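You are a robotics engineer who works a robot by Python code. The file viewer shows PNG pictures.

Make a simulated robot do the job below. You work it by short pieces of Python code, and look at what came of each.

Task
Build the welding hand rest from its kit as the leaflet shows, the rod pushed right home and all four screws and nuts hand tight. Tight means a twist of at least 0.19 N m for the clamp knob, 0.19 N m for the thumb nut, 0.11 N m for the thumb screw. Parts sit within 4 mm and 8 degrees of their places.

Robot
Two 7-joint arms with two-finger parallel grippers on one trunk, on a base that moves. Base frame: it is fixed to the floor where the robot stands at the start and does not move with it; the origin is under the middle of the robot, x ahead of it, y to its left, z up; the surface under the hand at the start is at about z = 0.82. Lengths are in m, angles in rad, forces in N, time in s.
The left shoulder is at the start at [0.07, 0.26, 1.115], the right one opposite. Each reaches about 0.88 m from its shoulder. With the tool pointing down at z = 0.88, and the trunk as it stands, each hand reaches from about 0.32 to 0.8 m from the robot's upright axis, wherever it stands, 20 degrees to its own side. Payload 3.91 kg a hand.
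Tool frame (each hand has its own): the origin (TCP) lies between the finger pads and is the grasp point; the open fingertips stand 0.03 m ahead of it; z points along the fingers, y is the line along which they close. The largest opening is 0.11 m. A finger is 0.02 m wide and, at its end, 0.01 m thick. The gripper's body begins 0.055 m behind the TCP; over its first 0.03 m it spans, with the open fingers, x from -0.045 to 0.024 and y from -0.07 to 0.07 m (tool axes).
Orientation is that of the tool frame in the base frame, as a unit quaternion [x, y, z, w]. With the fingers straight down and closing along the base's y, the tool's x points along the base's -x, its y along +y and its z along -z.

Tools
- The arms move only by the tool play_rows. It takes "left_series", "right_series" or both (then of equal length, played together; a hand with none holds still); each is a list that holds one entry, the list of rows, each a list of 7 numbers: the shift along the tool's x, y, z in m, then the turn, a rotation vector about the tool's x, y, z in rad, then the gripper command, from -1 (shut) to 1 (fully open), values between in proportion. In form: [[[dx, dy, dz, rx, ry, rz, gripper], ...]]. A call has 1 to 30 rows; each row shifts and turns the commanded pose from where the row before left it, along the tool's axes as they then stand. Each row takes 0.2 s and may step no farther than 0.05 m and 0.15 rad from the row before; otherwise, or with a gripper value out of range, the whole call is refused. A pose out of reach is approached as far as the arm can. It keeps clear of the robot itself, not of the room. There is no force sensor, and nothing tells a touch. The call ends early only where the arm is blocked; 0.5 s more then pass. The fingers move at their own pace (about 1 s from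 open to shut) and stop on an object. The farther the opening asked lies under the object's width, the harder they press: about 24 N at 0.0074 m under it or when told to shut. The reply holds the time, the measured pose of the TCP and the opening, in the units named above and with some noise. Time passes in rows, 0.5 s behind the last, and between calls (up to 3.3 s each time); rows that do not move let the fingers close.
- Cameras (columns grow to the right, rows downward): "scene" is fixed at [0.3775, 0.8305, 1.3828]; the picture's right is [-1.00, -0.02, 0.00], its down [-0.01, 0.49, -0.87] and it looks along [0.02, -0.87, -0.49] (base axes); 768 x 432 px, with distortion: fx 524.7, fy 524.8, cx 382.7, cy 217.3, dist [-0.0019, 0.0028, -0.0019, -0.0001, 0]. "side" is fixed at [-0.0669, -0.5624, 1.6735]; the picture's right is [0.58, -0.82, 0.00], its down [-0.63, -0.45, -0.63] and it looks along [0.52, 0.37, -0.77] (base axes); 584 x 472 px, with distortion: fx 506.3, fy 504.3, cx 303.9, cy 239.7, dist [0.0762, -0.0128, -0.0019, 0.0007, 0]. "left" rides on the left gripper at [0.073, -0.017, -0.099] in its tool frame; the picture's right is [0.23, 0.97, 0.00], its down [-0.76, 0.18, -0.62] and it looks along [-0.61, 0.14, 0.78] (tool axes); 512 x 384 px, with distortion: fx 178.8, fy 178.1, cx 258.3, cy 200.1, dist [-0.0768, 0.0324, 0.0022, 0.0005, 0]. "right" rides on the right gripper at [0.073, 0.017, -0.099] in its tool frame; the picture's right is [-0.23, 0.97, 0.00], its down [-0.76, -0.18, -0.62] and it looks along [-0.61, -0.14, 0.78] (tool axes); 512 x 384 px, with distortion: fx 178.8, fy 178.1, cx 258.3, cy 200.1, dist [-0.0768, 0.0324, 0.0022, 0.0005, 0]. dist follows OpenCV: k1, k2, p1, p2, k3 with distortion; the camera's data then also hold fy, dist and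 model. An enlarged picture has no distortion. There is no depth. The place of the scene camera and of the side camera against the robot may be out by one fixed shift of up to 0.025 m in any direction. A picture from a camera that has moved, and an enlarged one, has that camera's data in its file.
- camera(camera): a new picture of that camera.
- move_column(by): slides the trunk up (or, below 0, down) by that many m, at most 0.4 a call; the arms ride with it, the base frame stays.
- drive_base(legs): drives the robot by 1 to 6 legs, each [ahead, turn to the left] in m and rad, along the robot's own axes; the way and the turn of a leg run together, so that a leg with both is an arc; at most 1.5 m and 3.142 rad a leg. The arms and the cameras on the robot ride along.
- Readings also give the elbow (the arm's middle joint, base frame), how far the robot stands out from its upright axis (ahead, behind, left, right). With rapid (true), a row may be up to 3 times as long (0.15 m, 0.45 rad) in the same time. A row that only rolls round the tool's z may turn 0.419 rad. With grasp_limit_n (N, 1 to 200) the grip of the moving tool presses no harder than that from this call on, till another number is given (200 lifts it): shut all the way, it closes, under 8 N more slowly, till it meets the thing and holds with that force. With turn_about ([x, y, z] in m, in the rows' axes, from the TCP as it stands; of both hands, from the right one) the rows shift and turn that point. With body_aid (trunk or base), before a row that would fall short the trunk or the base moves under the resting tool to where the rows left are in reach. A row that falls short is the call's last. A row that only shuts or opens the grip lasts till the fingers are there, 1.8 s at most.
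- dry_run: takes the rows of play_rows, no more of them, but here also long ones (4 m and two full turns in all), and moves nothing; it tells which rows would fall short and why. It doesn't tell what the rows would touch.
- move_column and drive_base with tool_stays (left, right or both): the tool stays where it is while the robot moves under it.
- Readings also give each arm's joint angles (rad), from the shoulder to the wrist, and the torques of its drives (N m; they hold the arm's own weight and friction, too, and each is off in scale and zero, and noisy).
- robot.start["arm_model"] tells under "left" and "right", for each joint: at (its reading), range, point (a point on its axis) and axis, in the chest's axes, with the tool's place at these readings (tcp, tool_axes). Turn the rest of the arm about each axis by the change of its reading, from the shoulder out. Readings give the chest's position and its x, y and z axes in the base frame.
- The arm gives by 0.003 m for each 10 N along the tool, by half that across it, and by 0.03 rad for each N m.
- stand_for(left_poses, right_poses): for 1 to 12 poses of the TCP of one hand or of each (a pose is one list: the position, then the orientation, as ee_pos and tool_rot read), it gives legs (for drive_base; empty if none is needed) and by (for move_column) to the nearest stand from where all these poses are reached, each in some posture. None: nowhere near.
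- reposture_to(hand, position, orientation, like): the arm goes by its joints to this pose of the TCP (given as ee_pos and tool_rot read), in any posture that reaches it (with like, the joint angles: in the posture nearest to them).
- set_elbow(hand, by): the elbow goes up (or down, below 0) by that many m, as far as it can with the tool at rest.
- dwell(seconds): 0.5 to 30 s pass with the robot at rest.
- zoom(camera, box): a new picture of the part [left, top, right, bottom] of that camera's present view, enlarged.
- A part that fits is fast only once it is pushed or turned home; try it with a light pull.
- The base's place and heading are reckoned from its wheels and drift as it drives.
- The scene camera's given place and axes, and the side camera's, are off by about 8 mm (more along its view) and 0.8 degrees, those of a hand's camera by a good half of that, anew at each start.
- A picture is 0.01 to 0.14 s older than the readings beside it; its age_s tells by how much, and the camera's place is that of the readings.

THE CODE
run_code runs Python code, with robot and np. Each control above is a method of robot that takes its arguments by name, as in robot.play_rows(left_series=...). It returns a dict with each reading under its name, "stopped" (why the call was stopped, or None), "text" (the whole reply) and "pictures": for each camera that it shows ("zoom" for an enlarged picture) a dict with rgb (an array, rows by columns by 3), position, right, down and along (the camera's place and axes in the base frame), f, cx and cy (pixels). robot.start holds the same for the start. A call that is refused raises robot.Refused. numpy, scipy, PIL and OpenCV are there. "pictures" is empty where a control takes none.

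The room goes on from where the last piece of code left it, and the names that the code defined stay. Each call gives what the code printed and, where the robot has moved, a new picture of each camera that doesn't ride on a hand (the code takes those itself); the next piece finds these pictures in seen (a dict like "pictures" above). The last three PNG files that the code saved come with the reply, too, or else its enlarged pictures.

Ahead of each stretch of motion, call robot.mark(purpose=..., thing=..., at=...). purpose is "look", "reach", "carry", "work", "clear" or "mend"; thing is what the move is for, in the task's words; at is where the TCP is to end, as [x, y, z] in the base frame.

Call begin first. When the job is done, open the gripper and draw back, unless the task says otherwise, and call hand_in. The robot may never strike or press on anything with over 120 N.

Request:
begin()

```text
The code runs in /workdir/runs/start0.
clock: 0.0
left_ee_pos: [0.3635, 0.1314, 1.1381]
left_tool_rot: [-0.001, 1.0, 0.0, 0.0]
left_finger_gap: 0.1099
left_joint angles: [2.374, 0.396, -1.518, 2.117, -1.459, 0.819, -2.922]
left_joint torques: [14.64, -0.64, 4.79, -4.57, -0.11, 0.06, 0.03]
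left_elbow: [0.3206, 0.3782, 1.3756]
right_ee_pos: [0.5374, -0.3507, 1.0583]
right_tool_rot: [0.0, 1.0, 0.0, 0.0]
right_finger_gap: 0.1097
right_joint angles: [2.309, 0.632, -2.161, 1.59, -1.459, 0.572, 2.386]
right_joint torques: [23.96, -6.11, 6.29, -3.11, 0.18, 0.19, 0.09]
right_elbow: [0.3184, -0.4617, 1.3159]
trunk travel left (down, up): [-0.625, 0.315]
robot x, y, heading: [-0.0008, -0.001, 0.002]
stands out: [0.591, 0.284, 0.437, 0.546]
chest position: [-0.0007, -0.0008, 1.1137]
chest axes: [[1.0, 0.0, -0.0002], [0.0, 1.0, 0.0001], [0.0002, -0.0001, 1.0]]
at 0 s; pictures: scene, side
```

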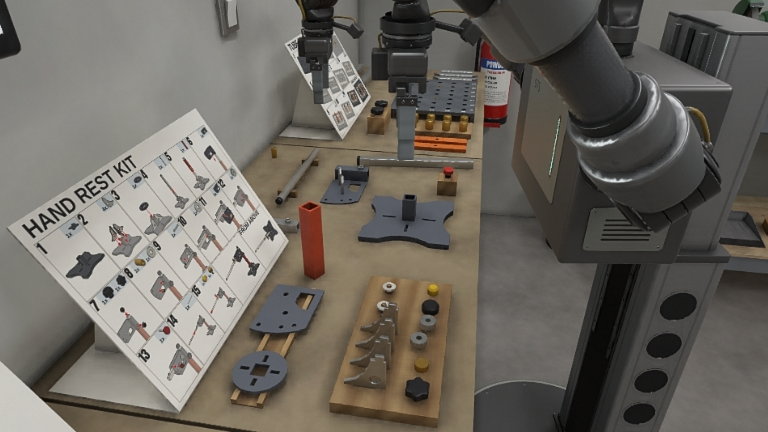

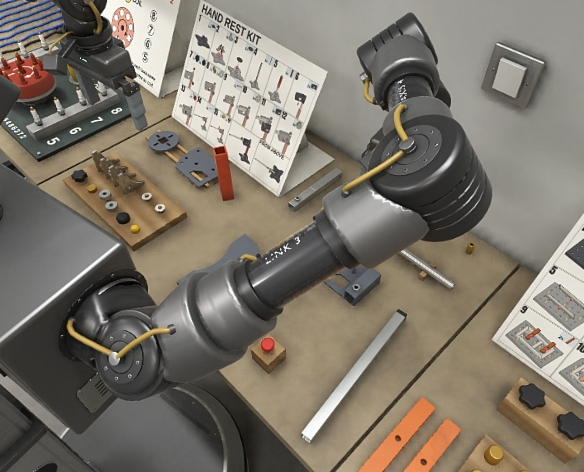

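```python
from PIL import Image
import cv2, os
print(robot.start.keys())
print(robot.start['text'])
print(robot.start['arm_model'])
def save(p,name,scale=1):
    im=Image.fromarray(np.asarray(p['rgb']).astype(np.uint8))
    if scale!=1: im=im.resize((int(im.width*scale),int(im.height*scale)),Image.LANCZOS)
    im.save(name)
def zoom(cam,box,name=None,scale=1):
    r=robot.zoom(camera=cam,box=list(box))
    p=r['pictures']['zoom']
    if name: save(p,name,scale)
    return p
p=zoom('scene',[0,100,300,420],'z1.png'); print(p['rgb'].shape,{k:v for k,v in p.items() if k!='rgb'})
p=zoom('side',[165,0,335,200],'z2.png'); print(p['rgb'].shape)
```

```text
dict_keys(['stopped', 'text', 'clock', 'left_ee_pos', 'left_tool_rot', 'left_finger_gap', 'left_joint angles', 'left_joint torques', 'left_elbow', 'right_ee_pos', 'right_tool_rot', 'right_finger_gap', 'right_joint angles', 'right_joint torques', 'right_elbow', 'trunk travel left (down, up)', 'robot x, y, heading', 'stands out', 'chest position', 'chest axes', 'pictures', 'arm_model'])
clock: 0.0
left_ee_pos: [0.3635, 0.1314, 1.1381]
left_tool_rot: [-0.001, 1.0, 0.0, 0.0]
left_finger_gap: 0.1099
left_joint angles: [2.374, 0.396, -1.518, 2.117, -1.459, 0.819, -2.922]
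left_joint torques: [14.64, -0.64, 4.79, -4.57, -0.11, 0.06, 0.03]
left_elbow: [0.3206, 0.3782, 1.3756]
right_ee_pos: [0.5374, -0.3507, 1.0583]
right_tool_rot: [0.0, 1.0, 0.0, 0.0]
right_finger_gap: 0.1097
right_joint angles: [2.309, 0.632, -2.161, 1.59, -1.459, 0.572, 2.386]
right_joint torques: [23.96, -6.11, 6.29, -3.11, 0.18, 0.19, 0.09]
right_elbow: [0.3184, -0.4617, 1.3159]
trunk travel left (down, up): [-0.625, 0.315]
robot x, y, heading: [-0.0008, -0.001, 0.002]
stands out: [0.591, 0.284, 0.437, 0.546]
chest position: [-0.0007, -0.0008, 1.1137]
chest axes: [[1.0, 0.0, -0.0002], [0.0, 1.0, 0.0001], [0.0002, -0.0001, 1.0]]
{'left': {'at': [2.37347, 0.39619, -1.51774, 2.11621, -1.45997, 0.81821, -2.92255], 'range': [[-1.15192, 2.96706], [-0.40143, 2.56563], [-2.56563, 2.56563], [0.03491, 2.51327], [-1.46608, 1.46608], [-2.00713, 2.00713], [-3.00197, 3.00197]], 'point': [[0.0698, 0.1879, 0.0001], [0.0698, 0.2602, 0.0001], [0.1426, 0.3041, 0.0754], [0.3194, 0.3777, 0.2609], [0.3085, 0.1439, 0.266], [0.3638, 0.1317, 0.213], [0.3638, 0.1317, 0.158]], 'axis': [[0.0, -1.0, 0.0001], [-0.7194, 0.0001, 0.6946], [-0.6408, -0.386, -0.6636], [0.7326, -0.049, -0.6789], [-0.6669, 0.1479, -0.7303], [0.2164, 0.9763, 0.0002], [-0.0006, 0.0, 1.0]], 'slides': [False, False, False, False, False, False, False], 'tcp': [0.3639, 0.1317, 0.023], 'tool_axes': [[-1.0, -0.001, -0.0006], [-0.001, 1.0, 0.0], [0.0006, 0.0, -1.0]]}, 'right': {'at': [2.30872, 0.63111, -2.16124, 1.59087, -1.45997, 0.57229, 2.38604], 'range': [[-1.15192, 2.96706], [-0.40143, 2.56563], [-2.56563, 2.56563], [0.03491, 2.51327], [-1.46608, 1.46608], [-2.00713, 2.00713], [-3.00197, 3.00197]], 'point': [[0.0698, -0.1877, 0.0001], [0.0698, -0.2601, 0.0001], [0.1376, -0.327, 0.0618], [0.3187, -0.4625, 0.2032], [0.5059, -0.322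, 0.1984], [0.5365, -0.3508, 0.1332], [0.5365, -0.3508, 0.0782]], 'axis': [[0.0, -1.0, 0.0001], [0.6729, -0.0001, -0.7397], [0.5972, -0.59, 0.5434], [-0.316, 0.4496, 0.8355], [0.6119, -0.5764, 0.5416], [0.6857, 0.7279, 0.0], [0.0, 0.0, -1.0]], 'slides': [False, False, False, False, False, False, False], 'tcp': [0.5365, -0.3508, -0.0568], 'tool_axes': [[-1.0, 0.0, 0.0], [0.0, 1.0, 0.0], [0.0, 0.0, -1.0]]}}
(435, 768, 3) {'position': array([0.3775, 0.8305, 1.3828]), 'right': array([-0.9997, -0.0231,  0.    ]), 'down': array([-0.0114,  0.4945, -0.8691]), 'along': array([ 0.0201, -0.8689, -0.4946]), 'f': 712.1, 'cx': 527.0, 'cy': 158.8, 'age_s': 0.096}
(475, 584, 3)
at 0 s; pictures: z1.png, z2.png
```

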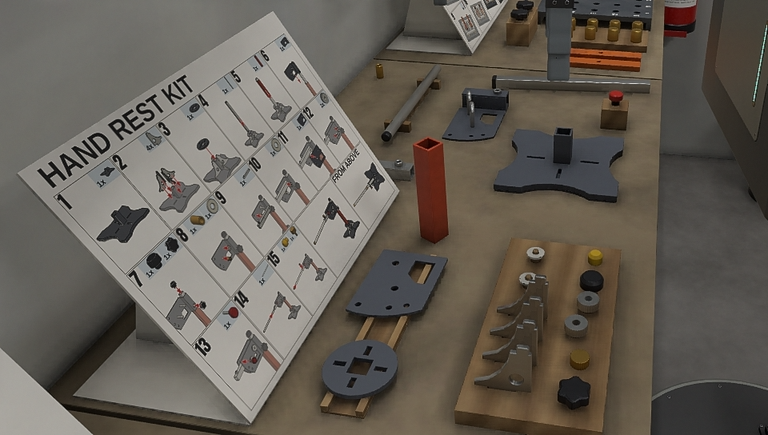

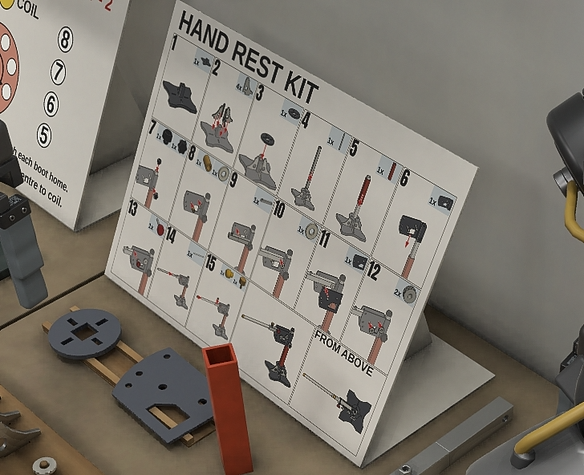

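```python
# mosaic of a region at 6x, in an undistorted pinhole of the same camera
def mosaic(cam,box,Z=6.0):
    W,H={'scene':(768,432),'side':(584,472),'left':(512,384),'right':(512,384)}[cam]
    bw,bh=W/Z,H/Z
    tiles=[]
    xs=np.arange(box[0],max(box[2]-bw*0.1,box[0]+1),bw*0.9); ys=np.arange(box[1],max(box[3]-bh*0.1,box[1]+1),bh*0.9)
    for y in ys:
        for x in xs:
            x0=min(x,W-bw); y0=min(y,H-bh)
            tiles.append(zoom(cam,[x0,y0,x0+bw,y0+bh]))
    f=np.median([t['f'] for t in tiles])
    # canvas in normalised coords
    u0=min((0-t['cx'])/t['f'] for t in tiles); u1=max((t['rgb'].shape[1]-t['cx'])/t['f'] for t in tiles)
    v0=min((0-t['cy'])/t['f'] for t in tiles); v1=max((t['rgb'].shape[0]-t['cy'])/t['f'] for t in tiles)
    Wc=int((u1-u0)*f); Hc=int((v1-v0)*f)
    acc=np.zeros((Hc,Wc,3),np.float32); wt=np.zeros((Hc,Wc),np.float32)
    for t in tiles:
        s=f/t['f']
        M=np.array([[s,0,-t['cx']*s-u0*f],[0,s,-t['cy']*s-v0*f]])
        h,w=t['rgb'].shape[:2]
        m=np.minimum.outer(np.minimum(np.arange(h),np.arange(h)[::-1]),np.minimum(np.arange(w),np.arange(w)[::-1])).astype(np.float32)+0.01
        m=np.minimum(m,20)
        mw=cv2.warpAffine(m,M,(Wc,Hc)); acc+=cv2.warpAffine(t['rgb'].astype(np.float32),M,(Wc,Hc),flags=cv2.INTER_CUBIC,borderMode=cv2.BORDER_REPLICATE)*mw[...,None]; wt+=mw
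    out=dict(tiles[0]); out['rgb']=np.clip(acc/np.maximum(wt,1e-6)[...,None],0,255).astype(np.uint8); out['f']=f; out['cx']=-u0*f; out['cy']=-v0*f
    return out
mside=mosaic('side',[165,0,335,200]); save(mside,'m1.png'); print(mside['rgb'].shape,mside['f'],mside['cx'],mside['cy'])
mscene=mosaic('scene',[0,100,300,420]); save(mscene,'m2.png'); print(mscene['rgb'].shape,mscene['f'],mscene['cx'],mscene['cy'])
```

```text
(1317, 1112, 3) 3057.25 834.8243595203775 1433.1077593239143
(1991, 2150, 3) 3143.9 2295.7 703.5272761928966
at 0 s; pictures: m1.png
```

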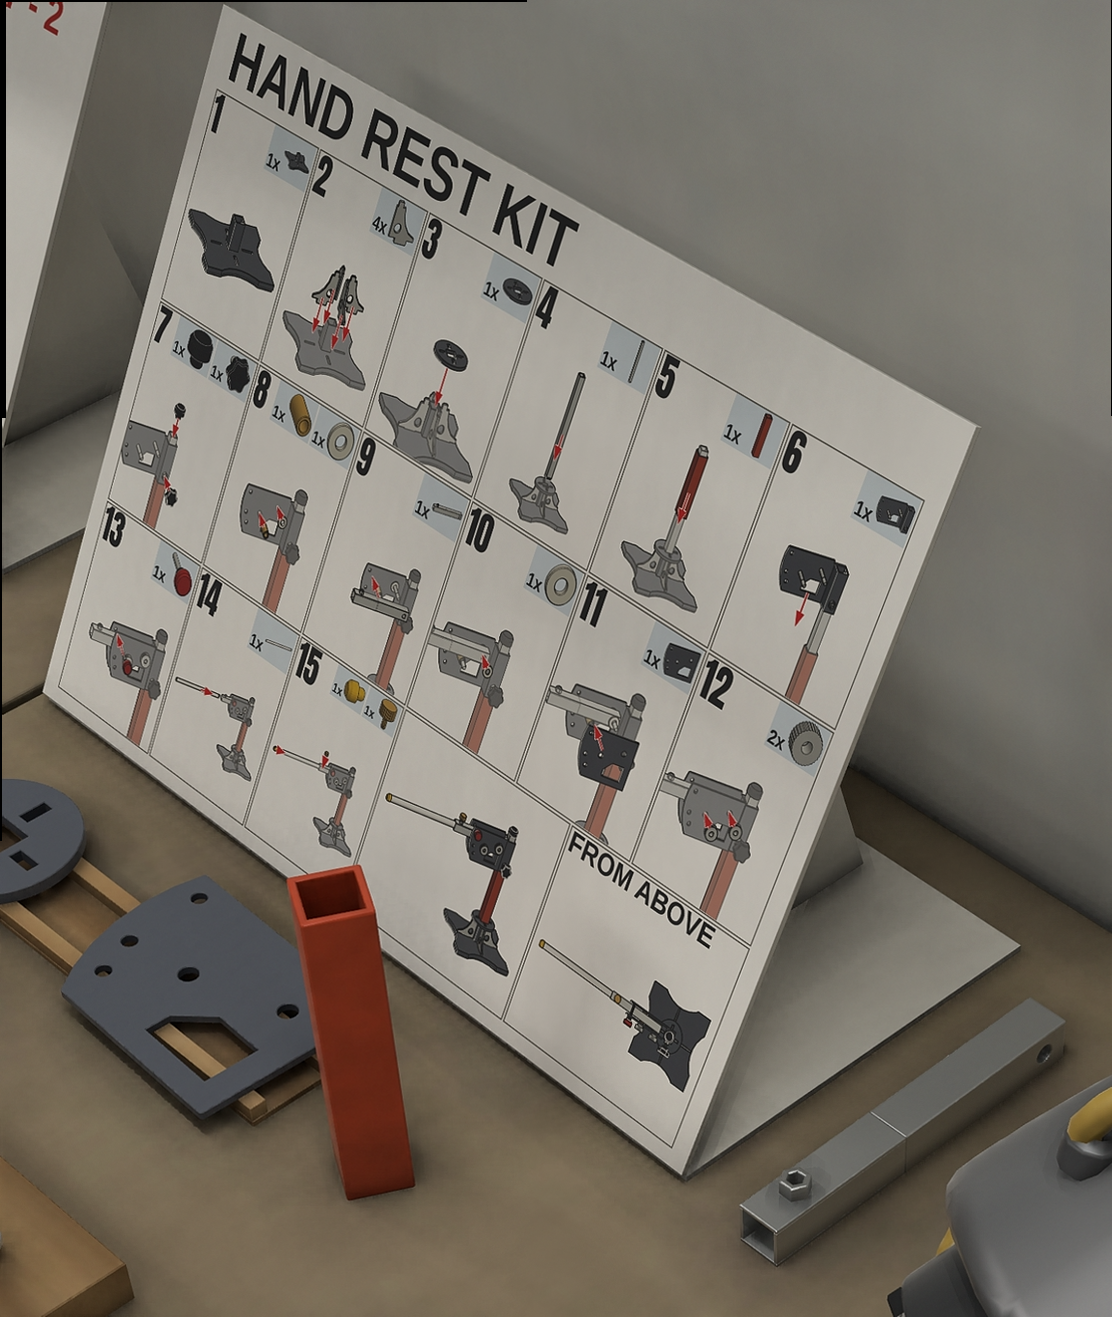

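```python
src=np.float32([[223,5],[977,427],[685,1178],[44,697]])
Wl,Hl=2700,1900
Hm=cv2.getPerspectiveTransform(src,np.float32([[0,0],[Wl,0],[Wl,Hl],[0,Hl]]))
leaf=cv2.warpPerspective(mside['rgb'],Hm,(Wl,Hl),flags=cv2.INTER_CUBIC)
Image.fromarray(leaf[200:800]).resize((1800,400)).save('l1.png')
Image.fromarray(leaf[740:1350,:1400]).save('l2.png')
Image.fromarray(leaf[740:1350,1300:]).save('l3.png')
```

```text
at 0 s; pictures: l1.png, l2.png, l3.png
```

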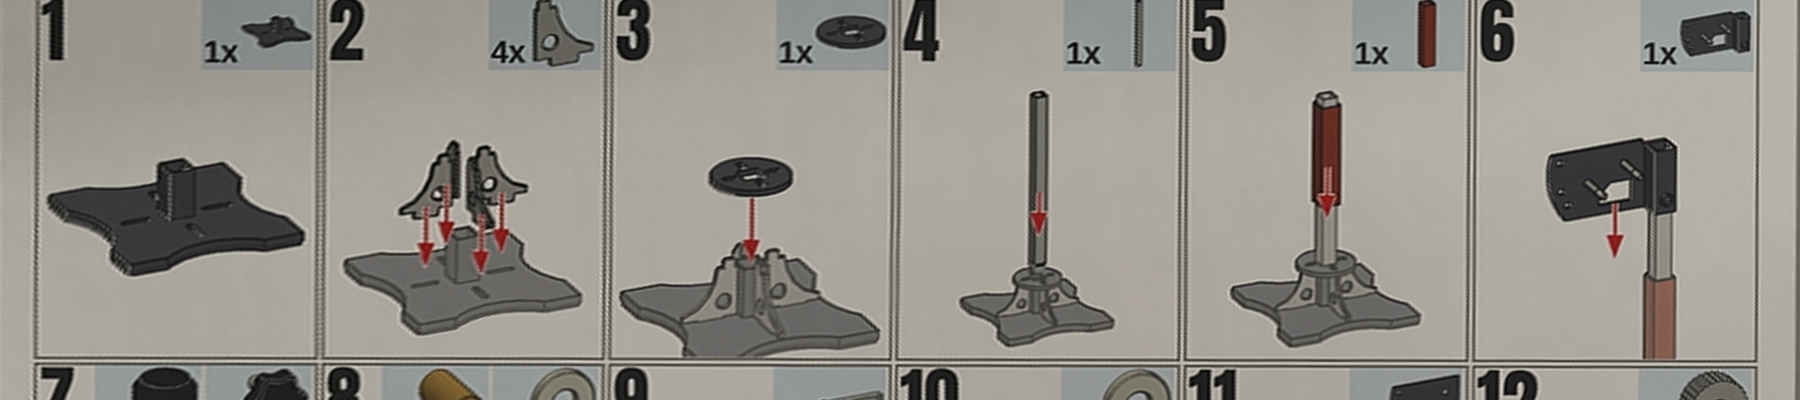

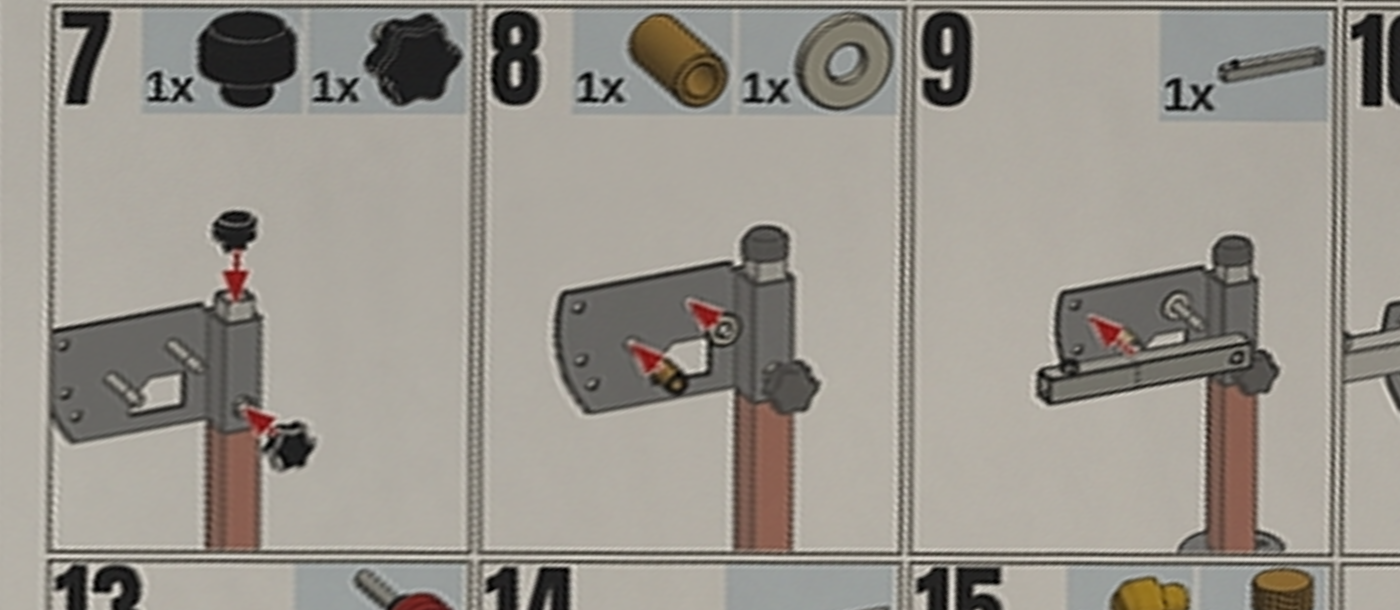

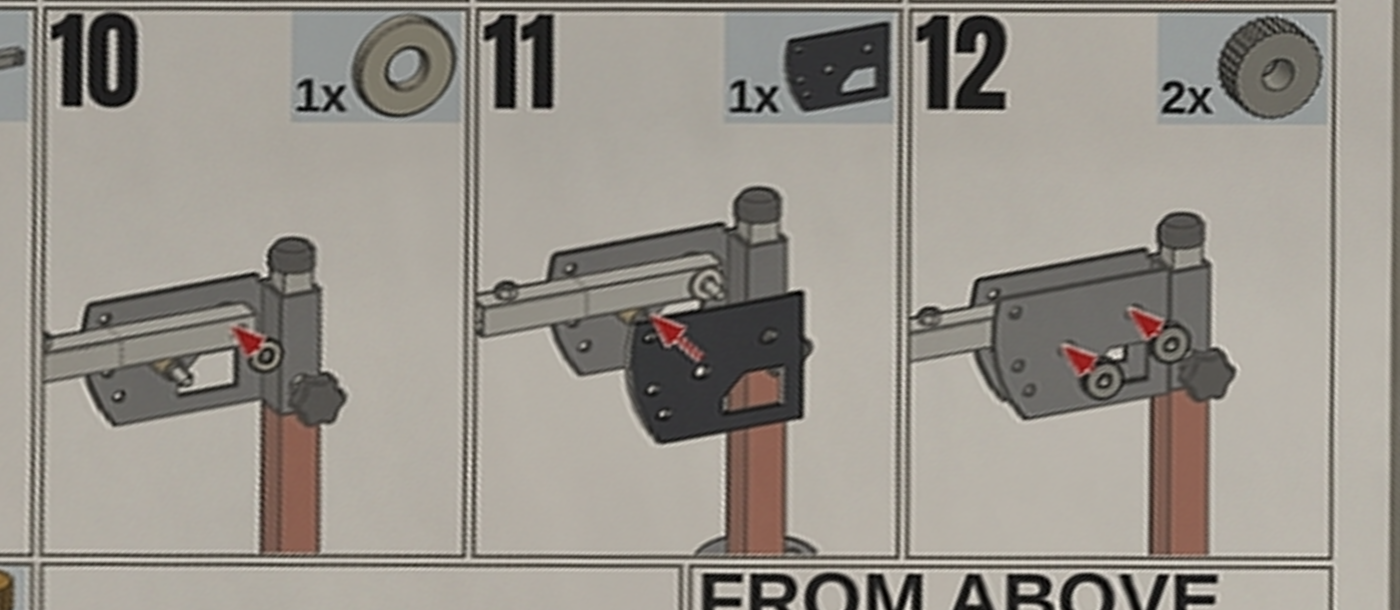

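View /workdir/runs/start0/m2.png

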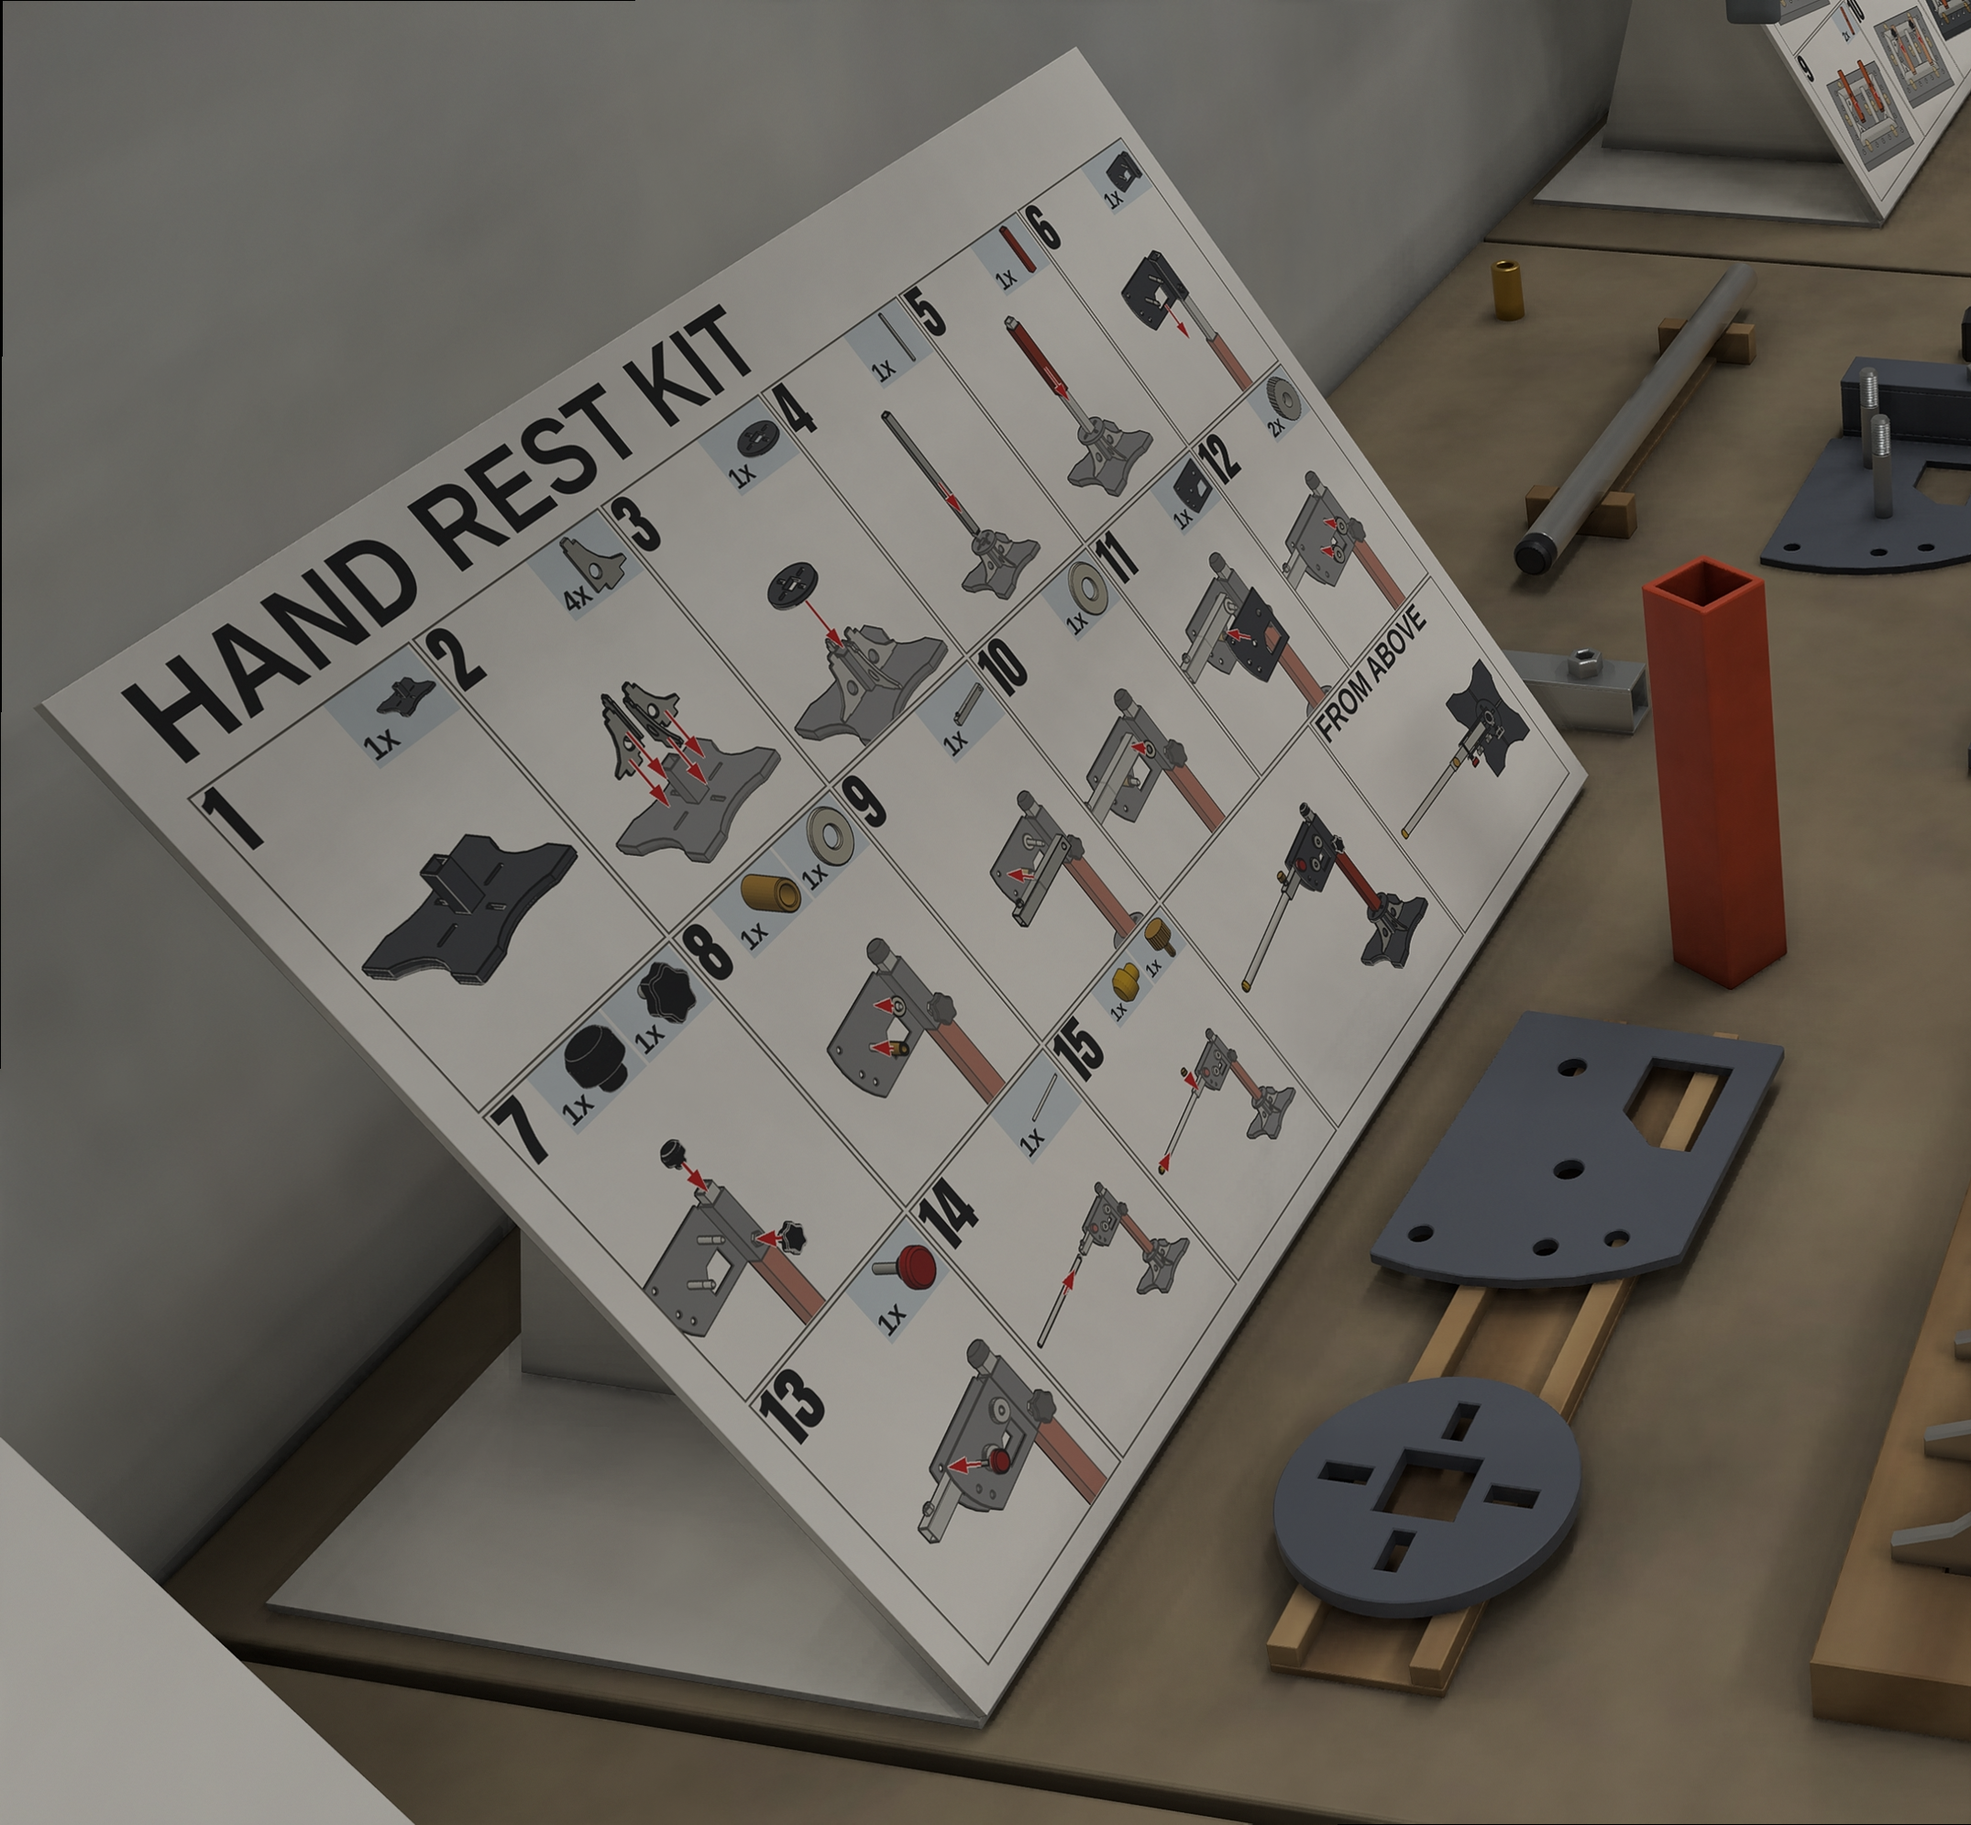

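```python
s=2150/1996
src2=np.float32([[42,712],[1090,47],[1608,787],[1000,1738]])*s
Hm2=cv2.getPerspectiveTransform(src2,np.float32([[0,0],[Wl,0],[Wl,Hl],[0,Hl]]))
leaf2=cv2.warpPerspective(mscene['rgb'],Hm2,(Wl,Hl),flags=cv2.INTER_CUBIC)
Image.fromarray(leaf[1290:1880,:1400]).save('l1.png')
Image.fromarray(leaf[1290:1880,1300:]).save('l2.png')
Image.fromarray(leaf2[1290:1880,:1400]).save('l3.png')
```

```text
at 0 s; pictures: l1.png, l2.png, l3.png
```

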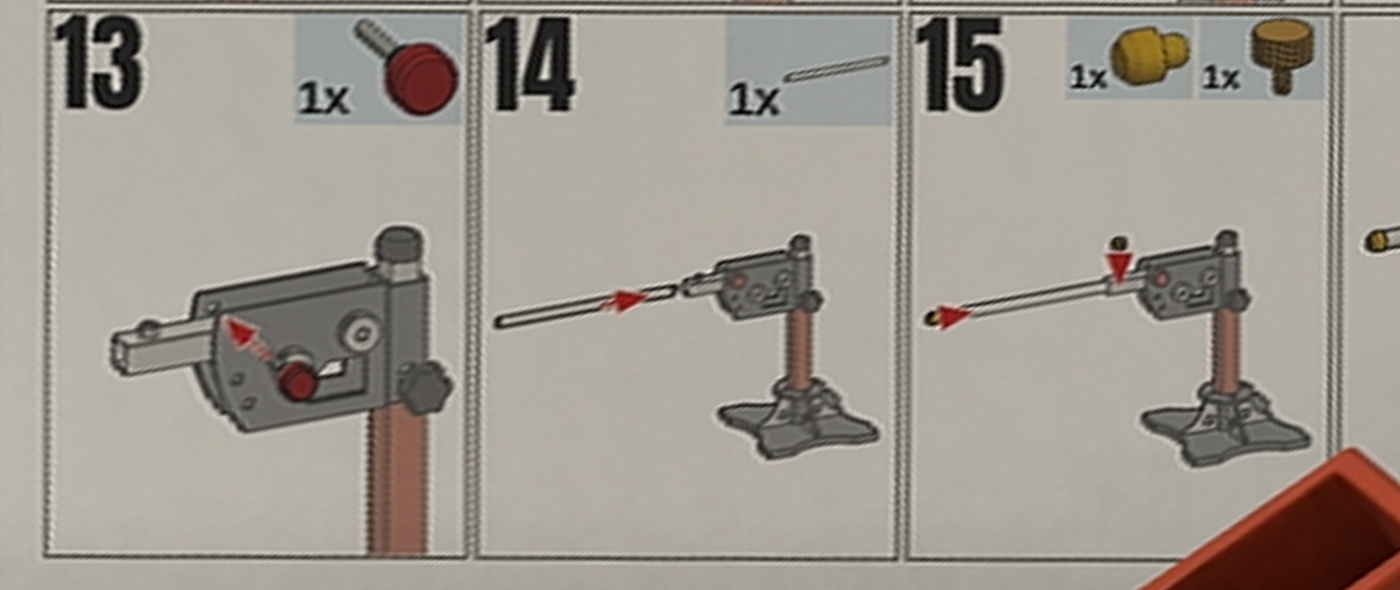

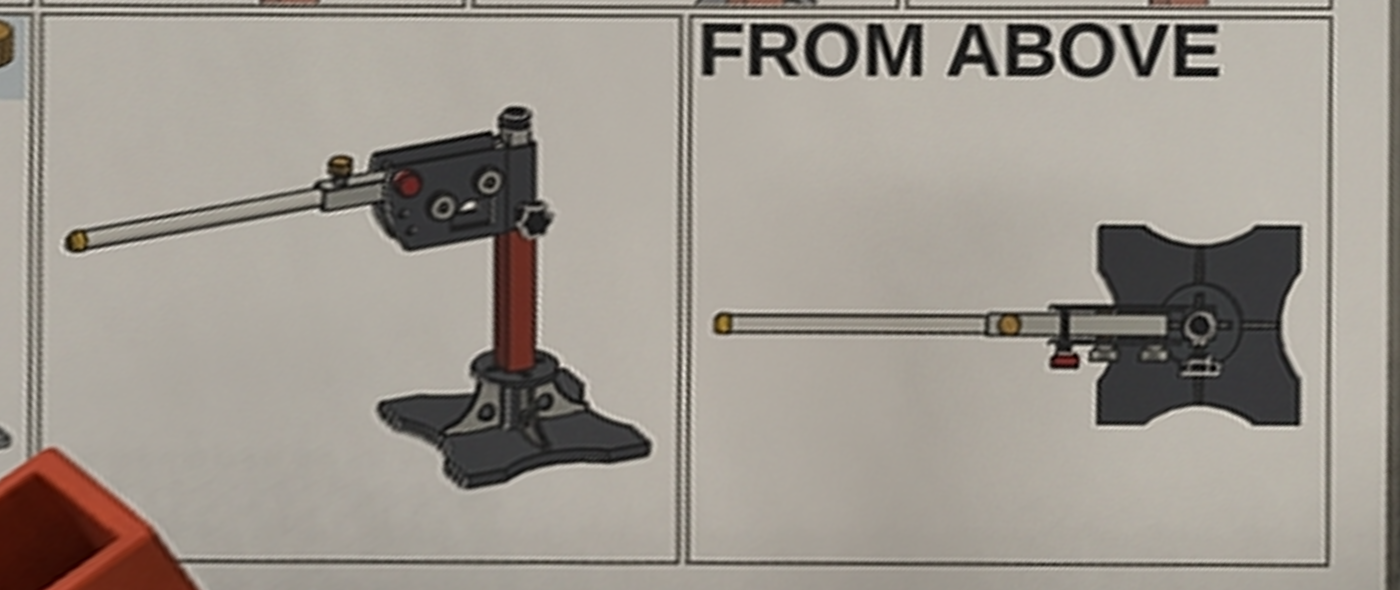

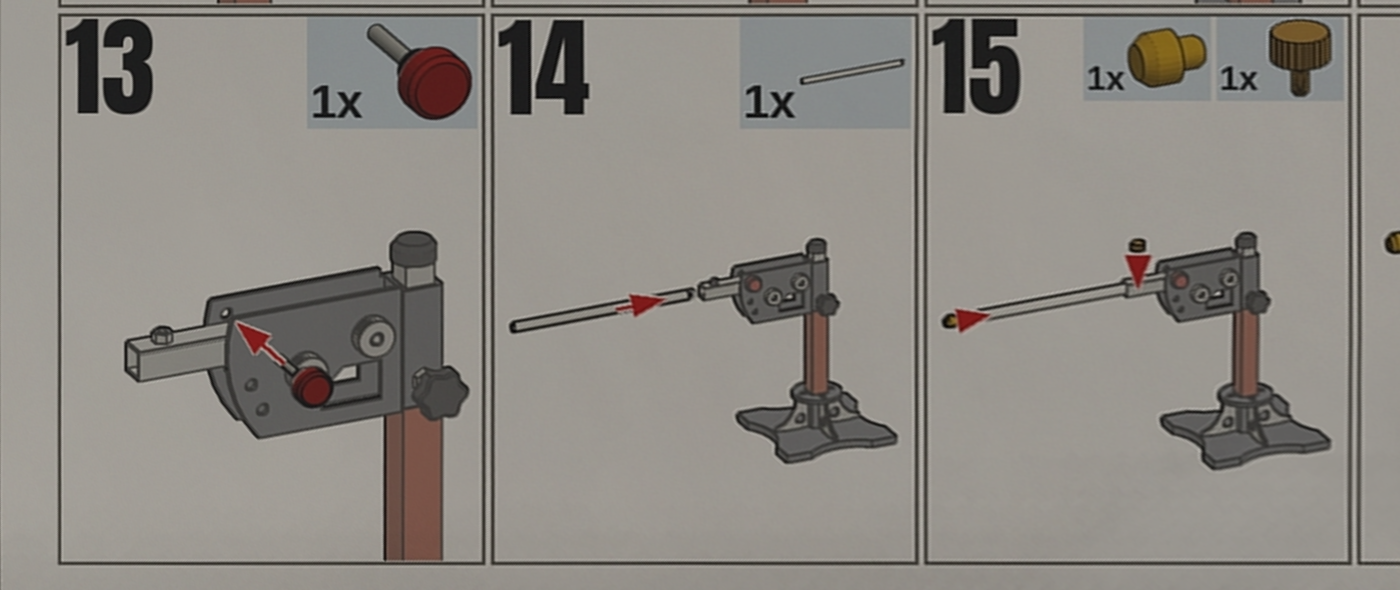

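```python
import time
mA=mosaic('scene',[220,260,480,432]); save(mA,'mA.png'); print(mA['rgb'].shape)
mB=mosaic('scene',[260,130,490,290]); save(mB,'mB.png'); print(mB['rgb'].shape)
```

```text
(1036, 2151, 3)
(1212, 1459, 3)
at 0 s; pictures: mB.png
```

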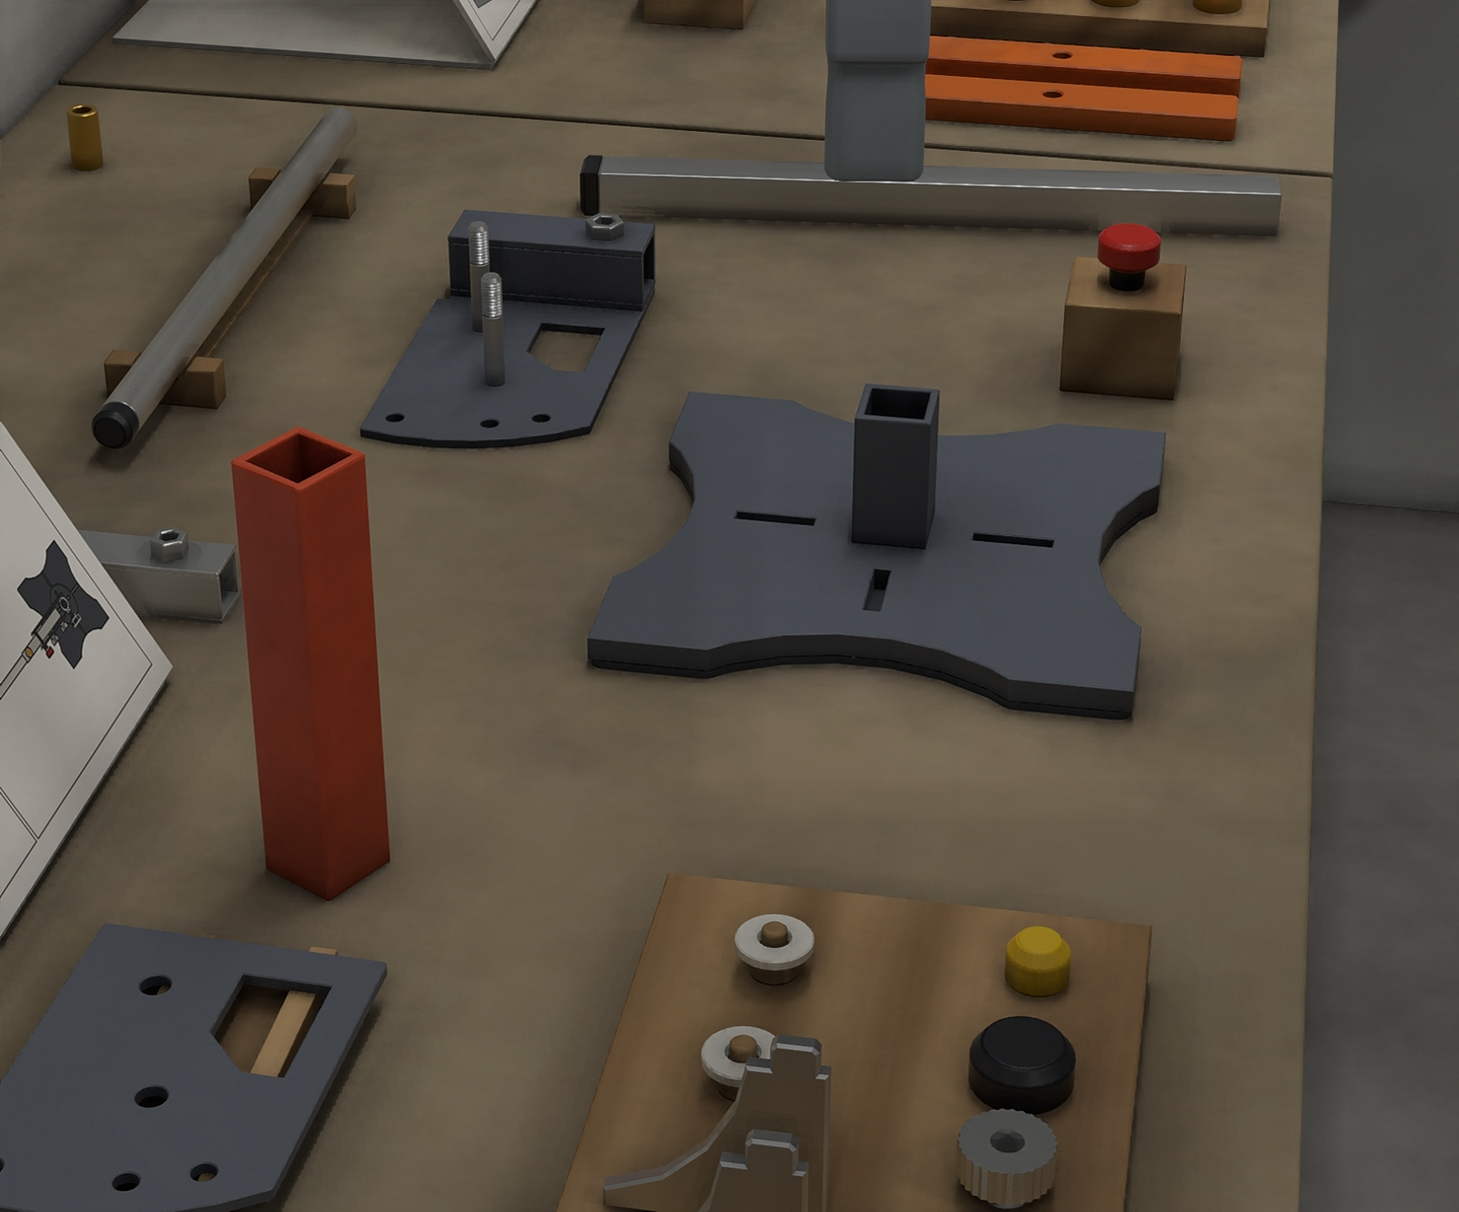

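```python
Image.fromarray(mA['rgb'][:,:1500]).save('a.png')
mC=mosaic('side',[50,120,250,260]); save(mC,'b.png'); print(mC['rgb'].shape)
mD=mosaic('side',[230,230,490,460]); save(mD,'c.png',0.85); print(mD['rgb'].shape)
```

```text
(903, 1625, 3)
(1454, 1634, 3)
at 0 s; pictures: a.png, b.png, c.png
```

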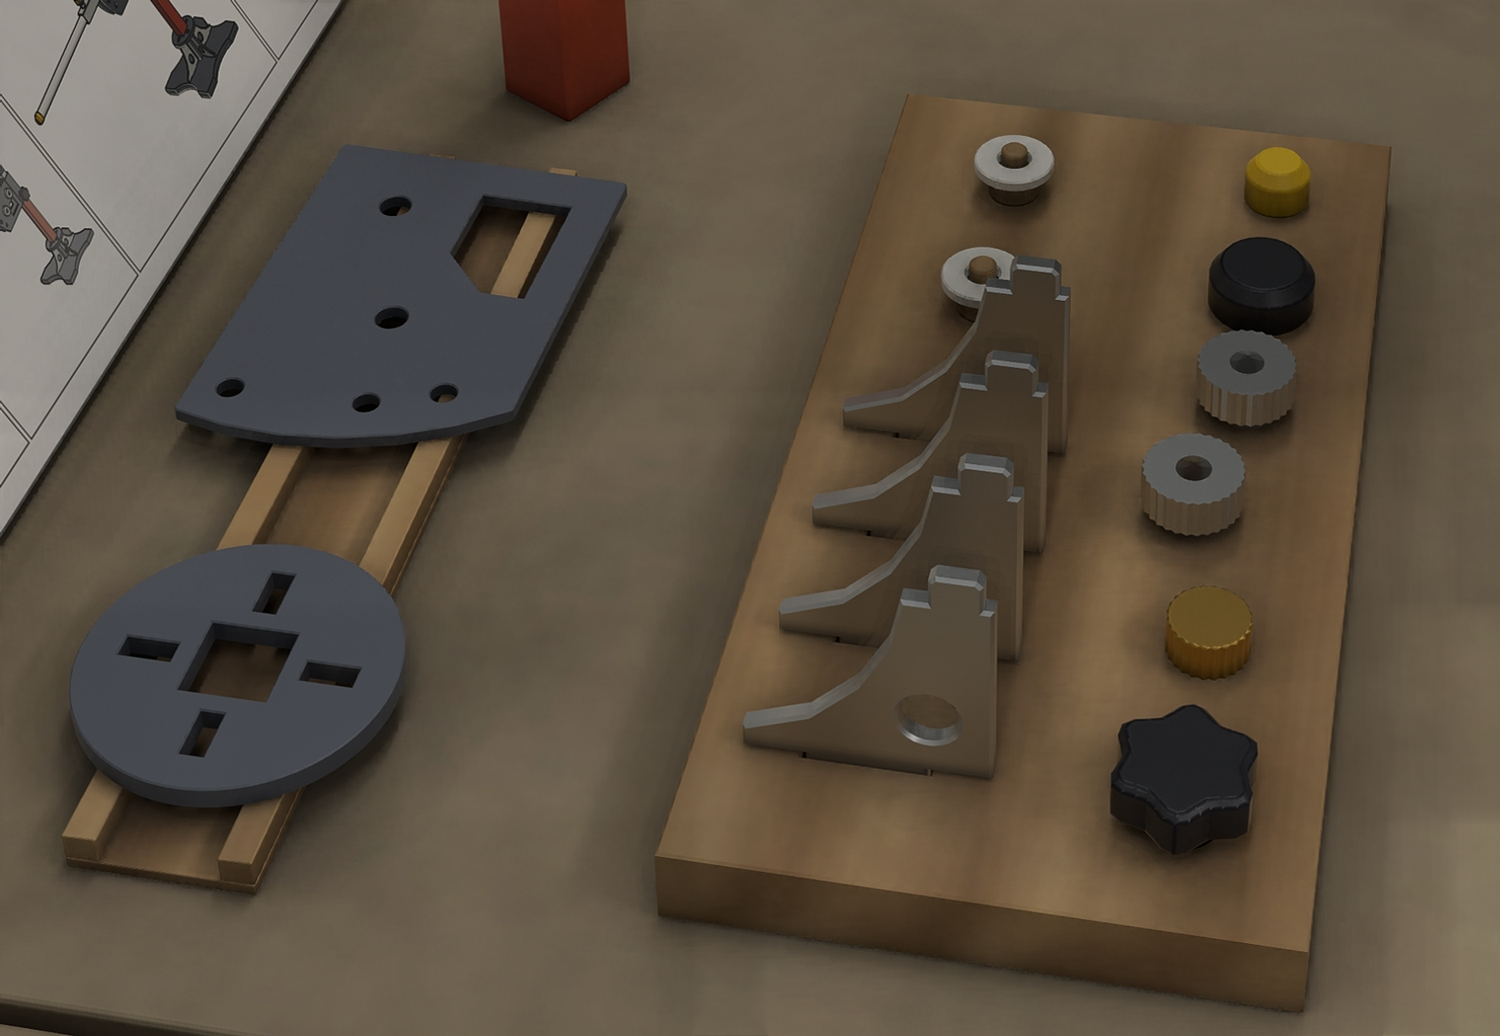

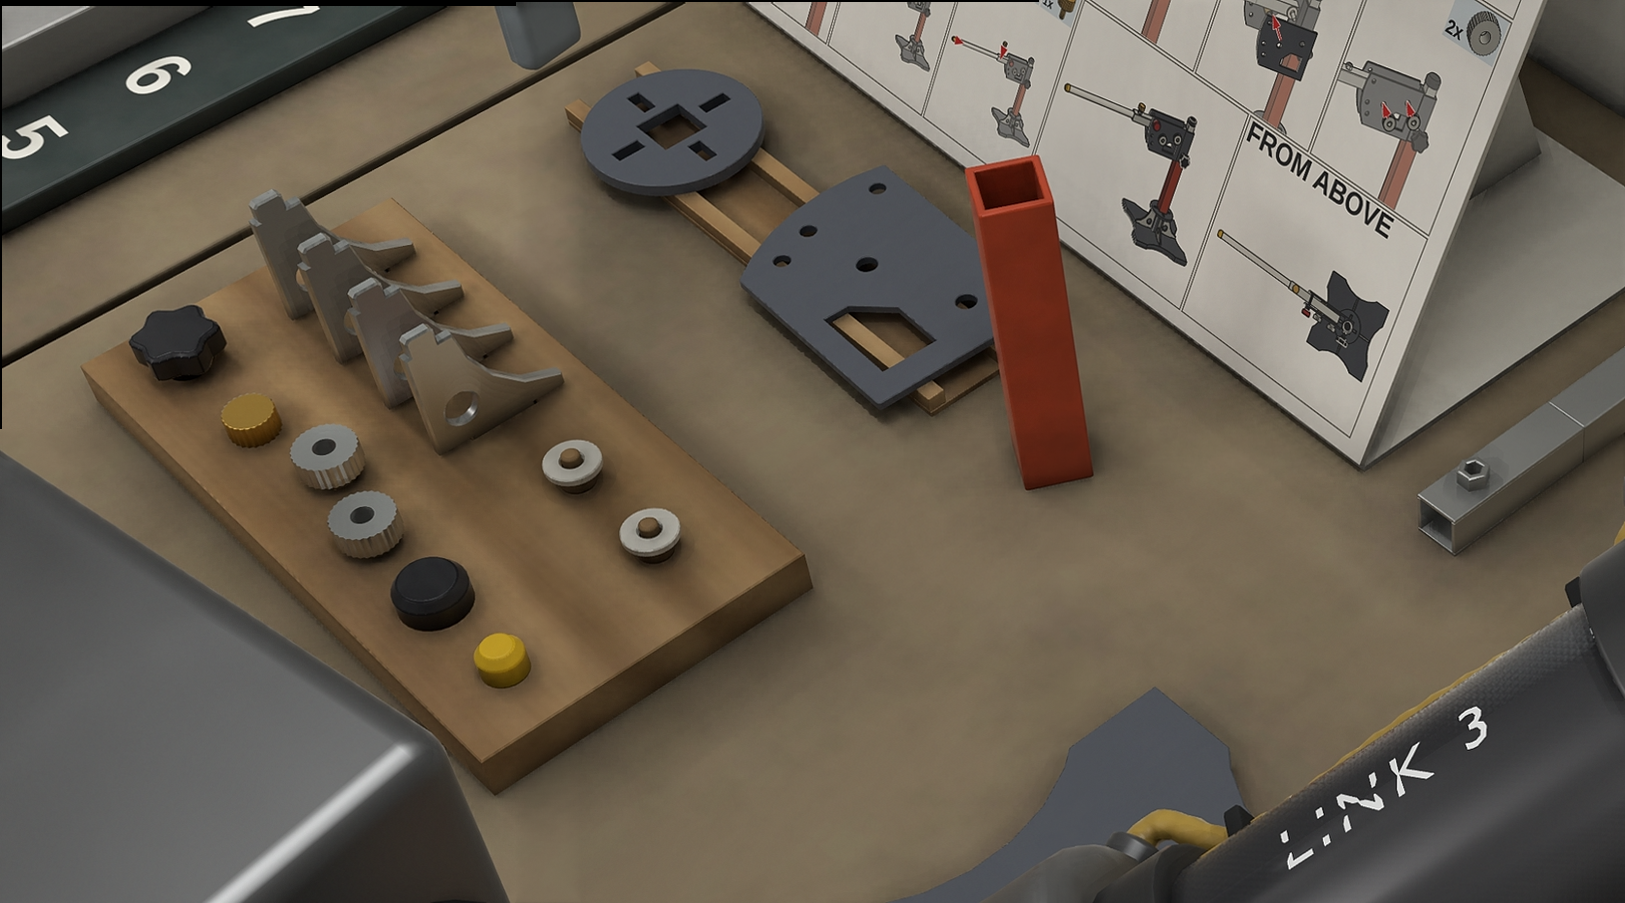

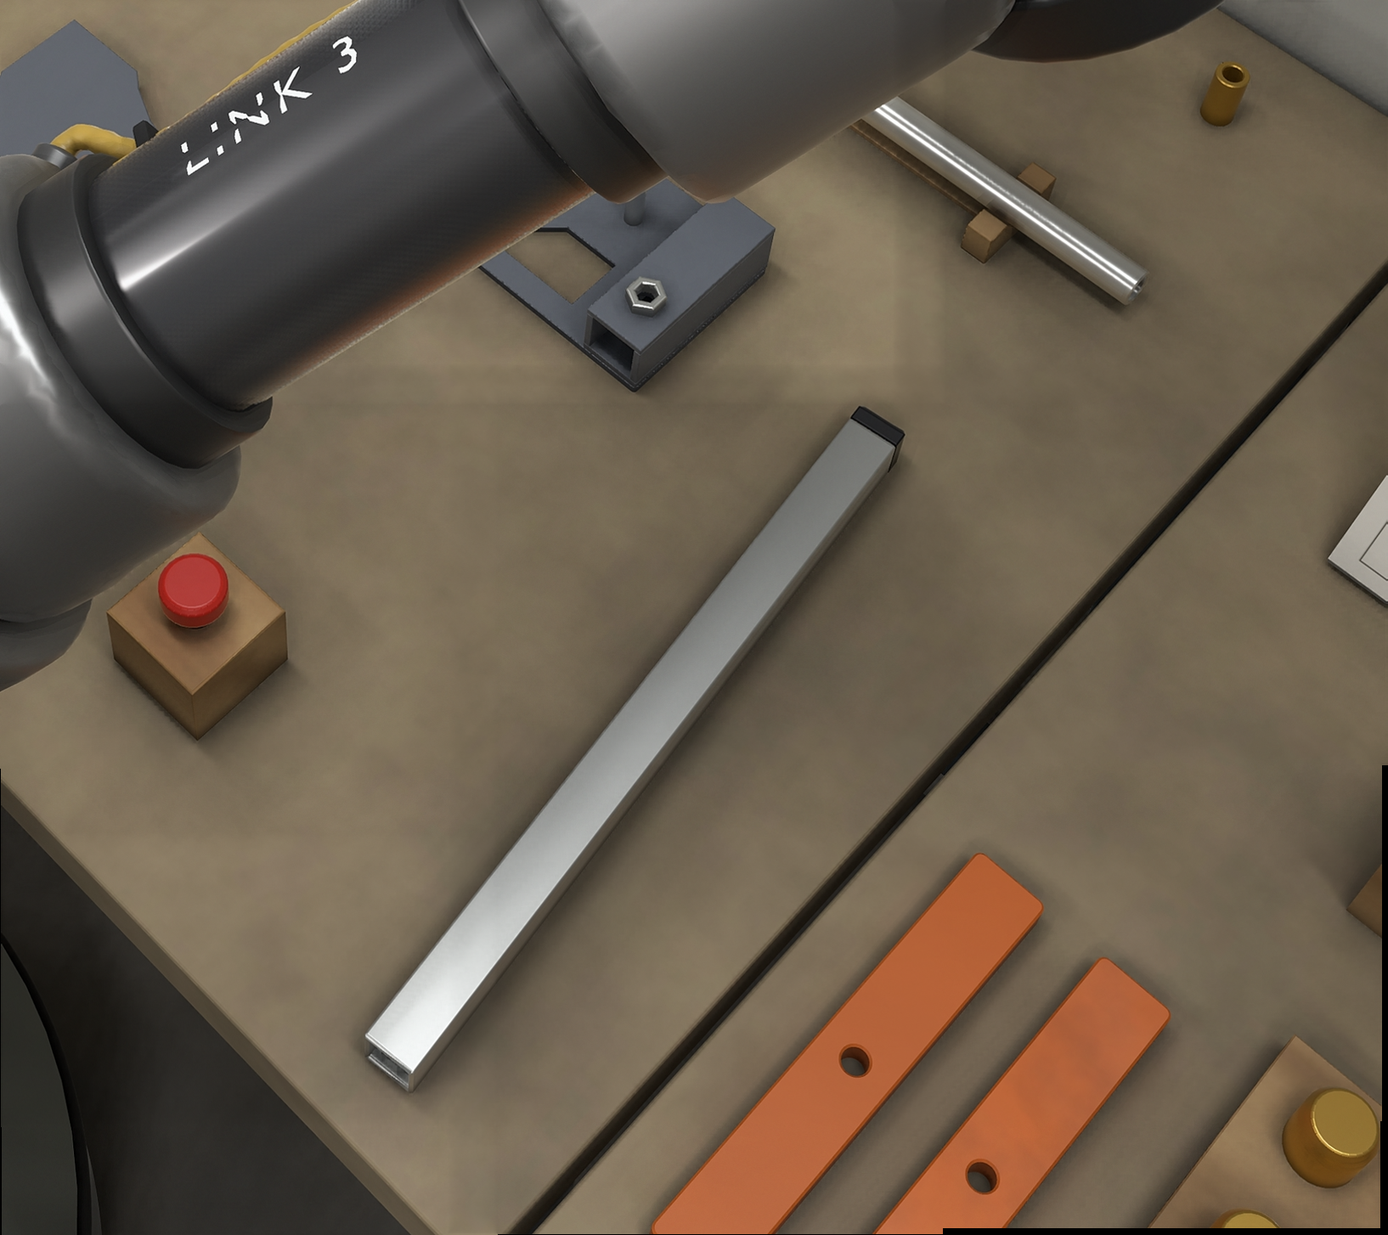

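```python
rl=robot.camera(camera='left'); rr=robot.camera(camera='right')
print(rl['text']); pl=rl['pictures']['left']; pr=rr['pictures']['right']
print({k:v for k,v in pl.items() if k!='rgb'})
save(pl,'a.png',2); save(pr,'b.png',2)
```

```text
taken
{'position': array([0.2902, 0.114 , 1.2366]), 'right': array([-2.282e-01,  9.736e-01,  9.000e-04]), 'down': array([0.7617, 0.178 , 0.623 ]), 'along': array([ 0.6064,  0.1429, -0.7822]), 'f': 178.8, 'cx': 258.3, 'cy': 200.1, 'fy': 178.1, 'dist': array([-0.0768,  0.0324,  0.0022,  0.0005,  0.    ]), 'model': 'radial', 'age_s': 0.048}
at 0 s; pictures: a.png, b.png
```

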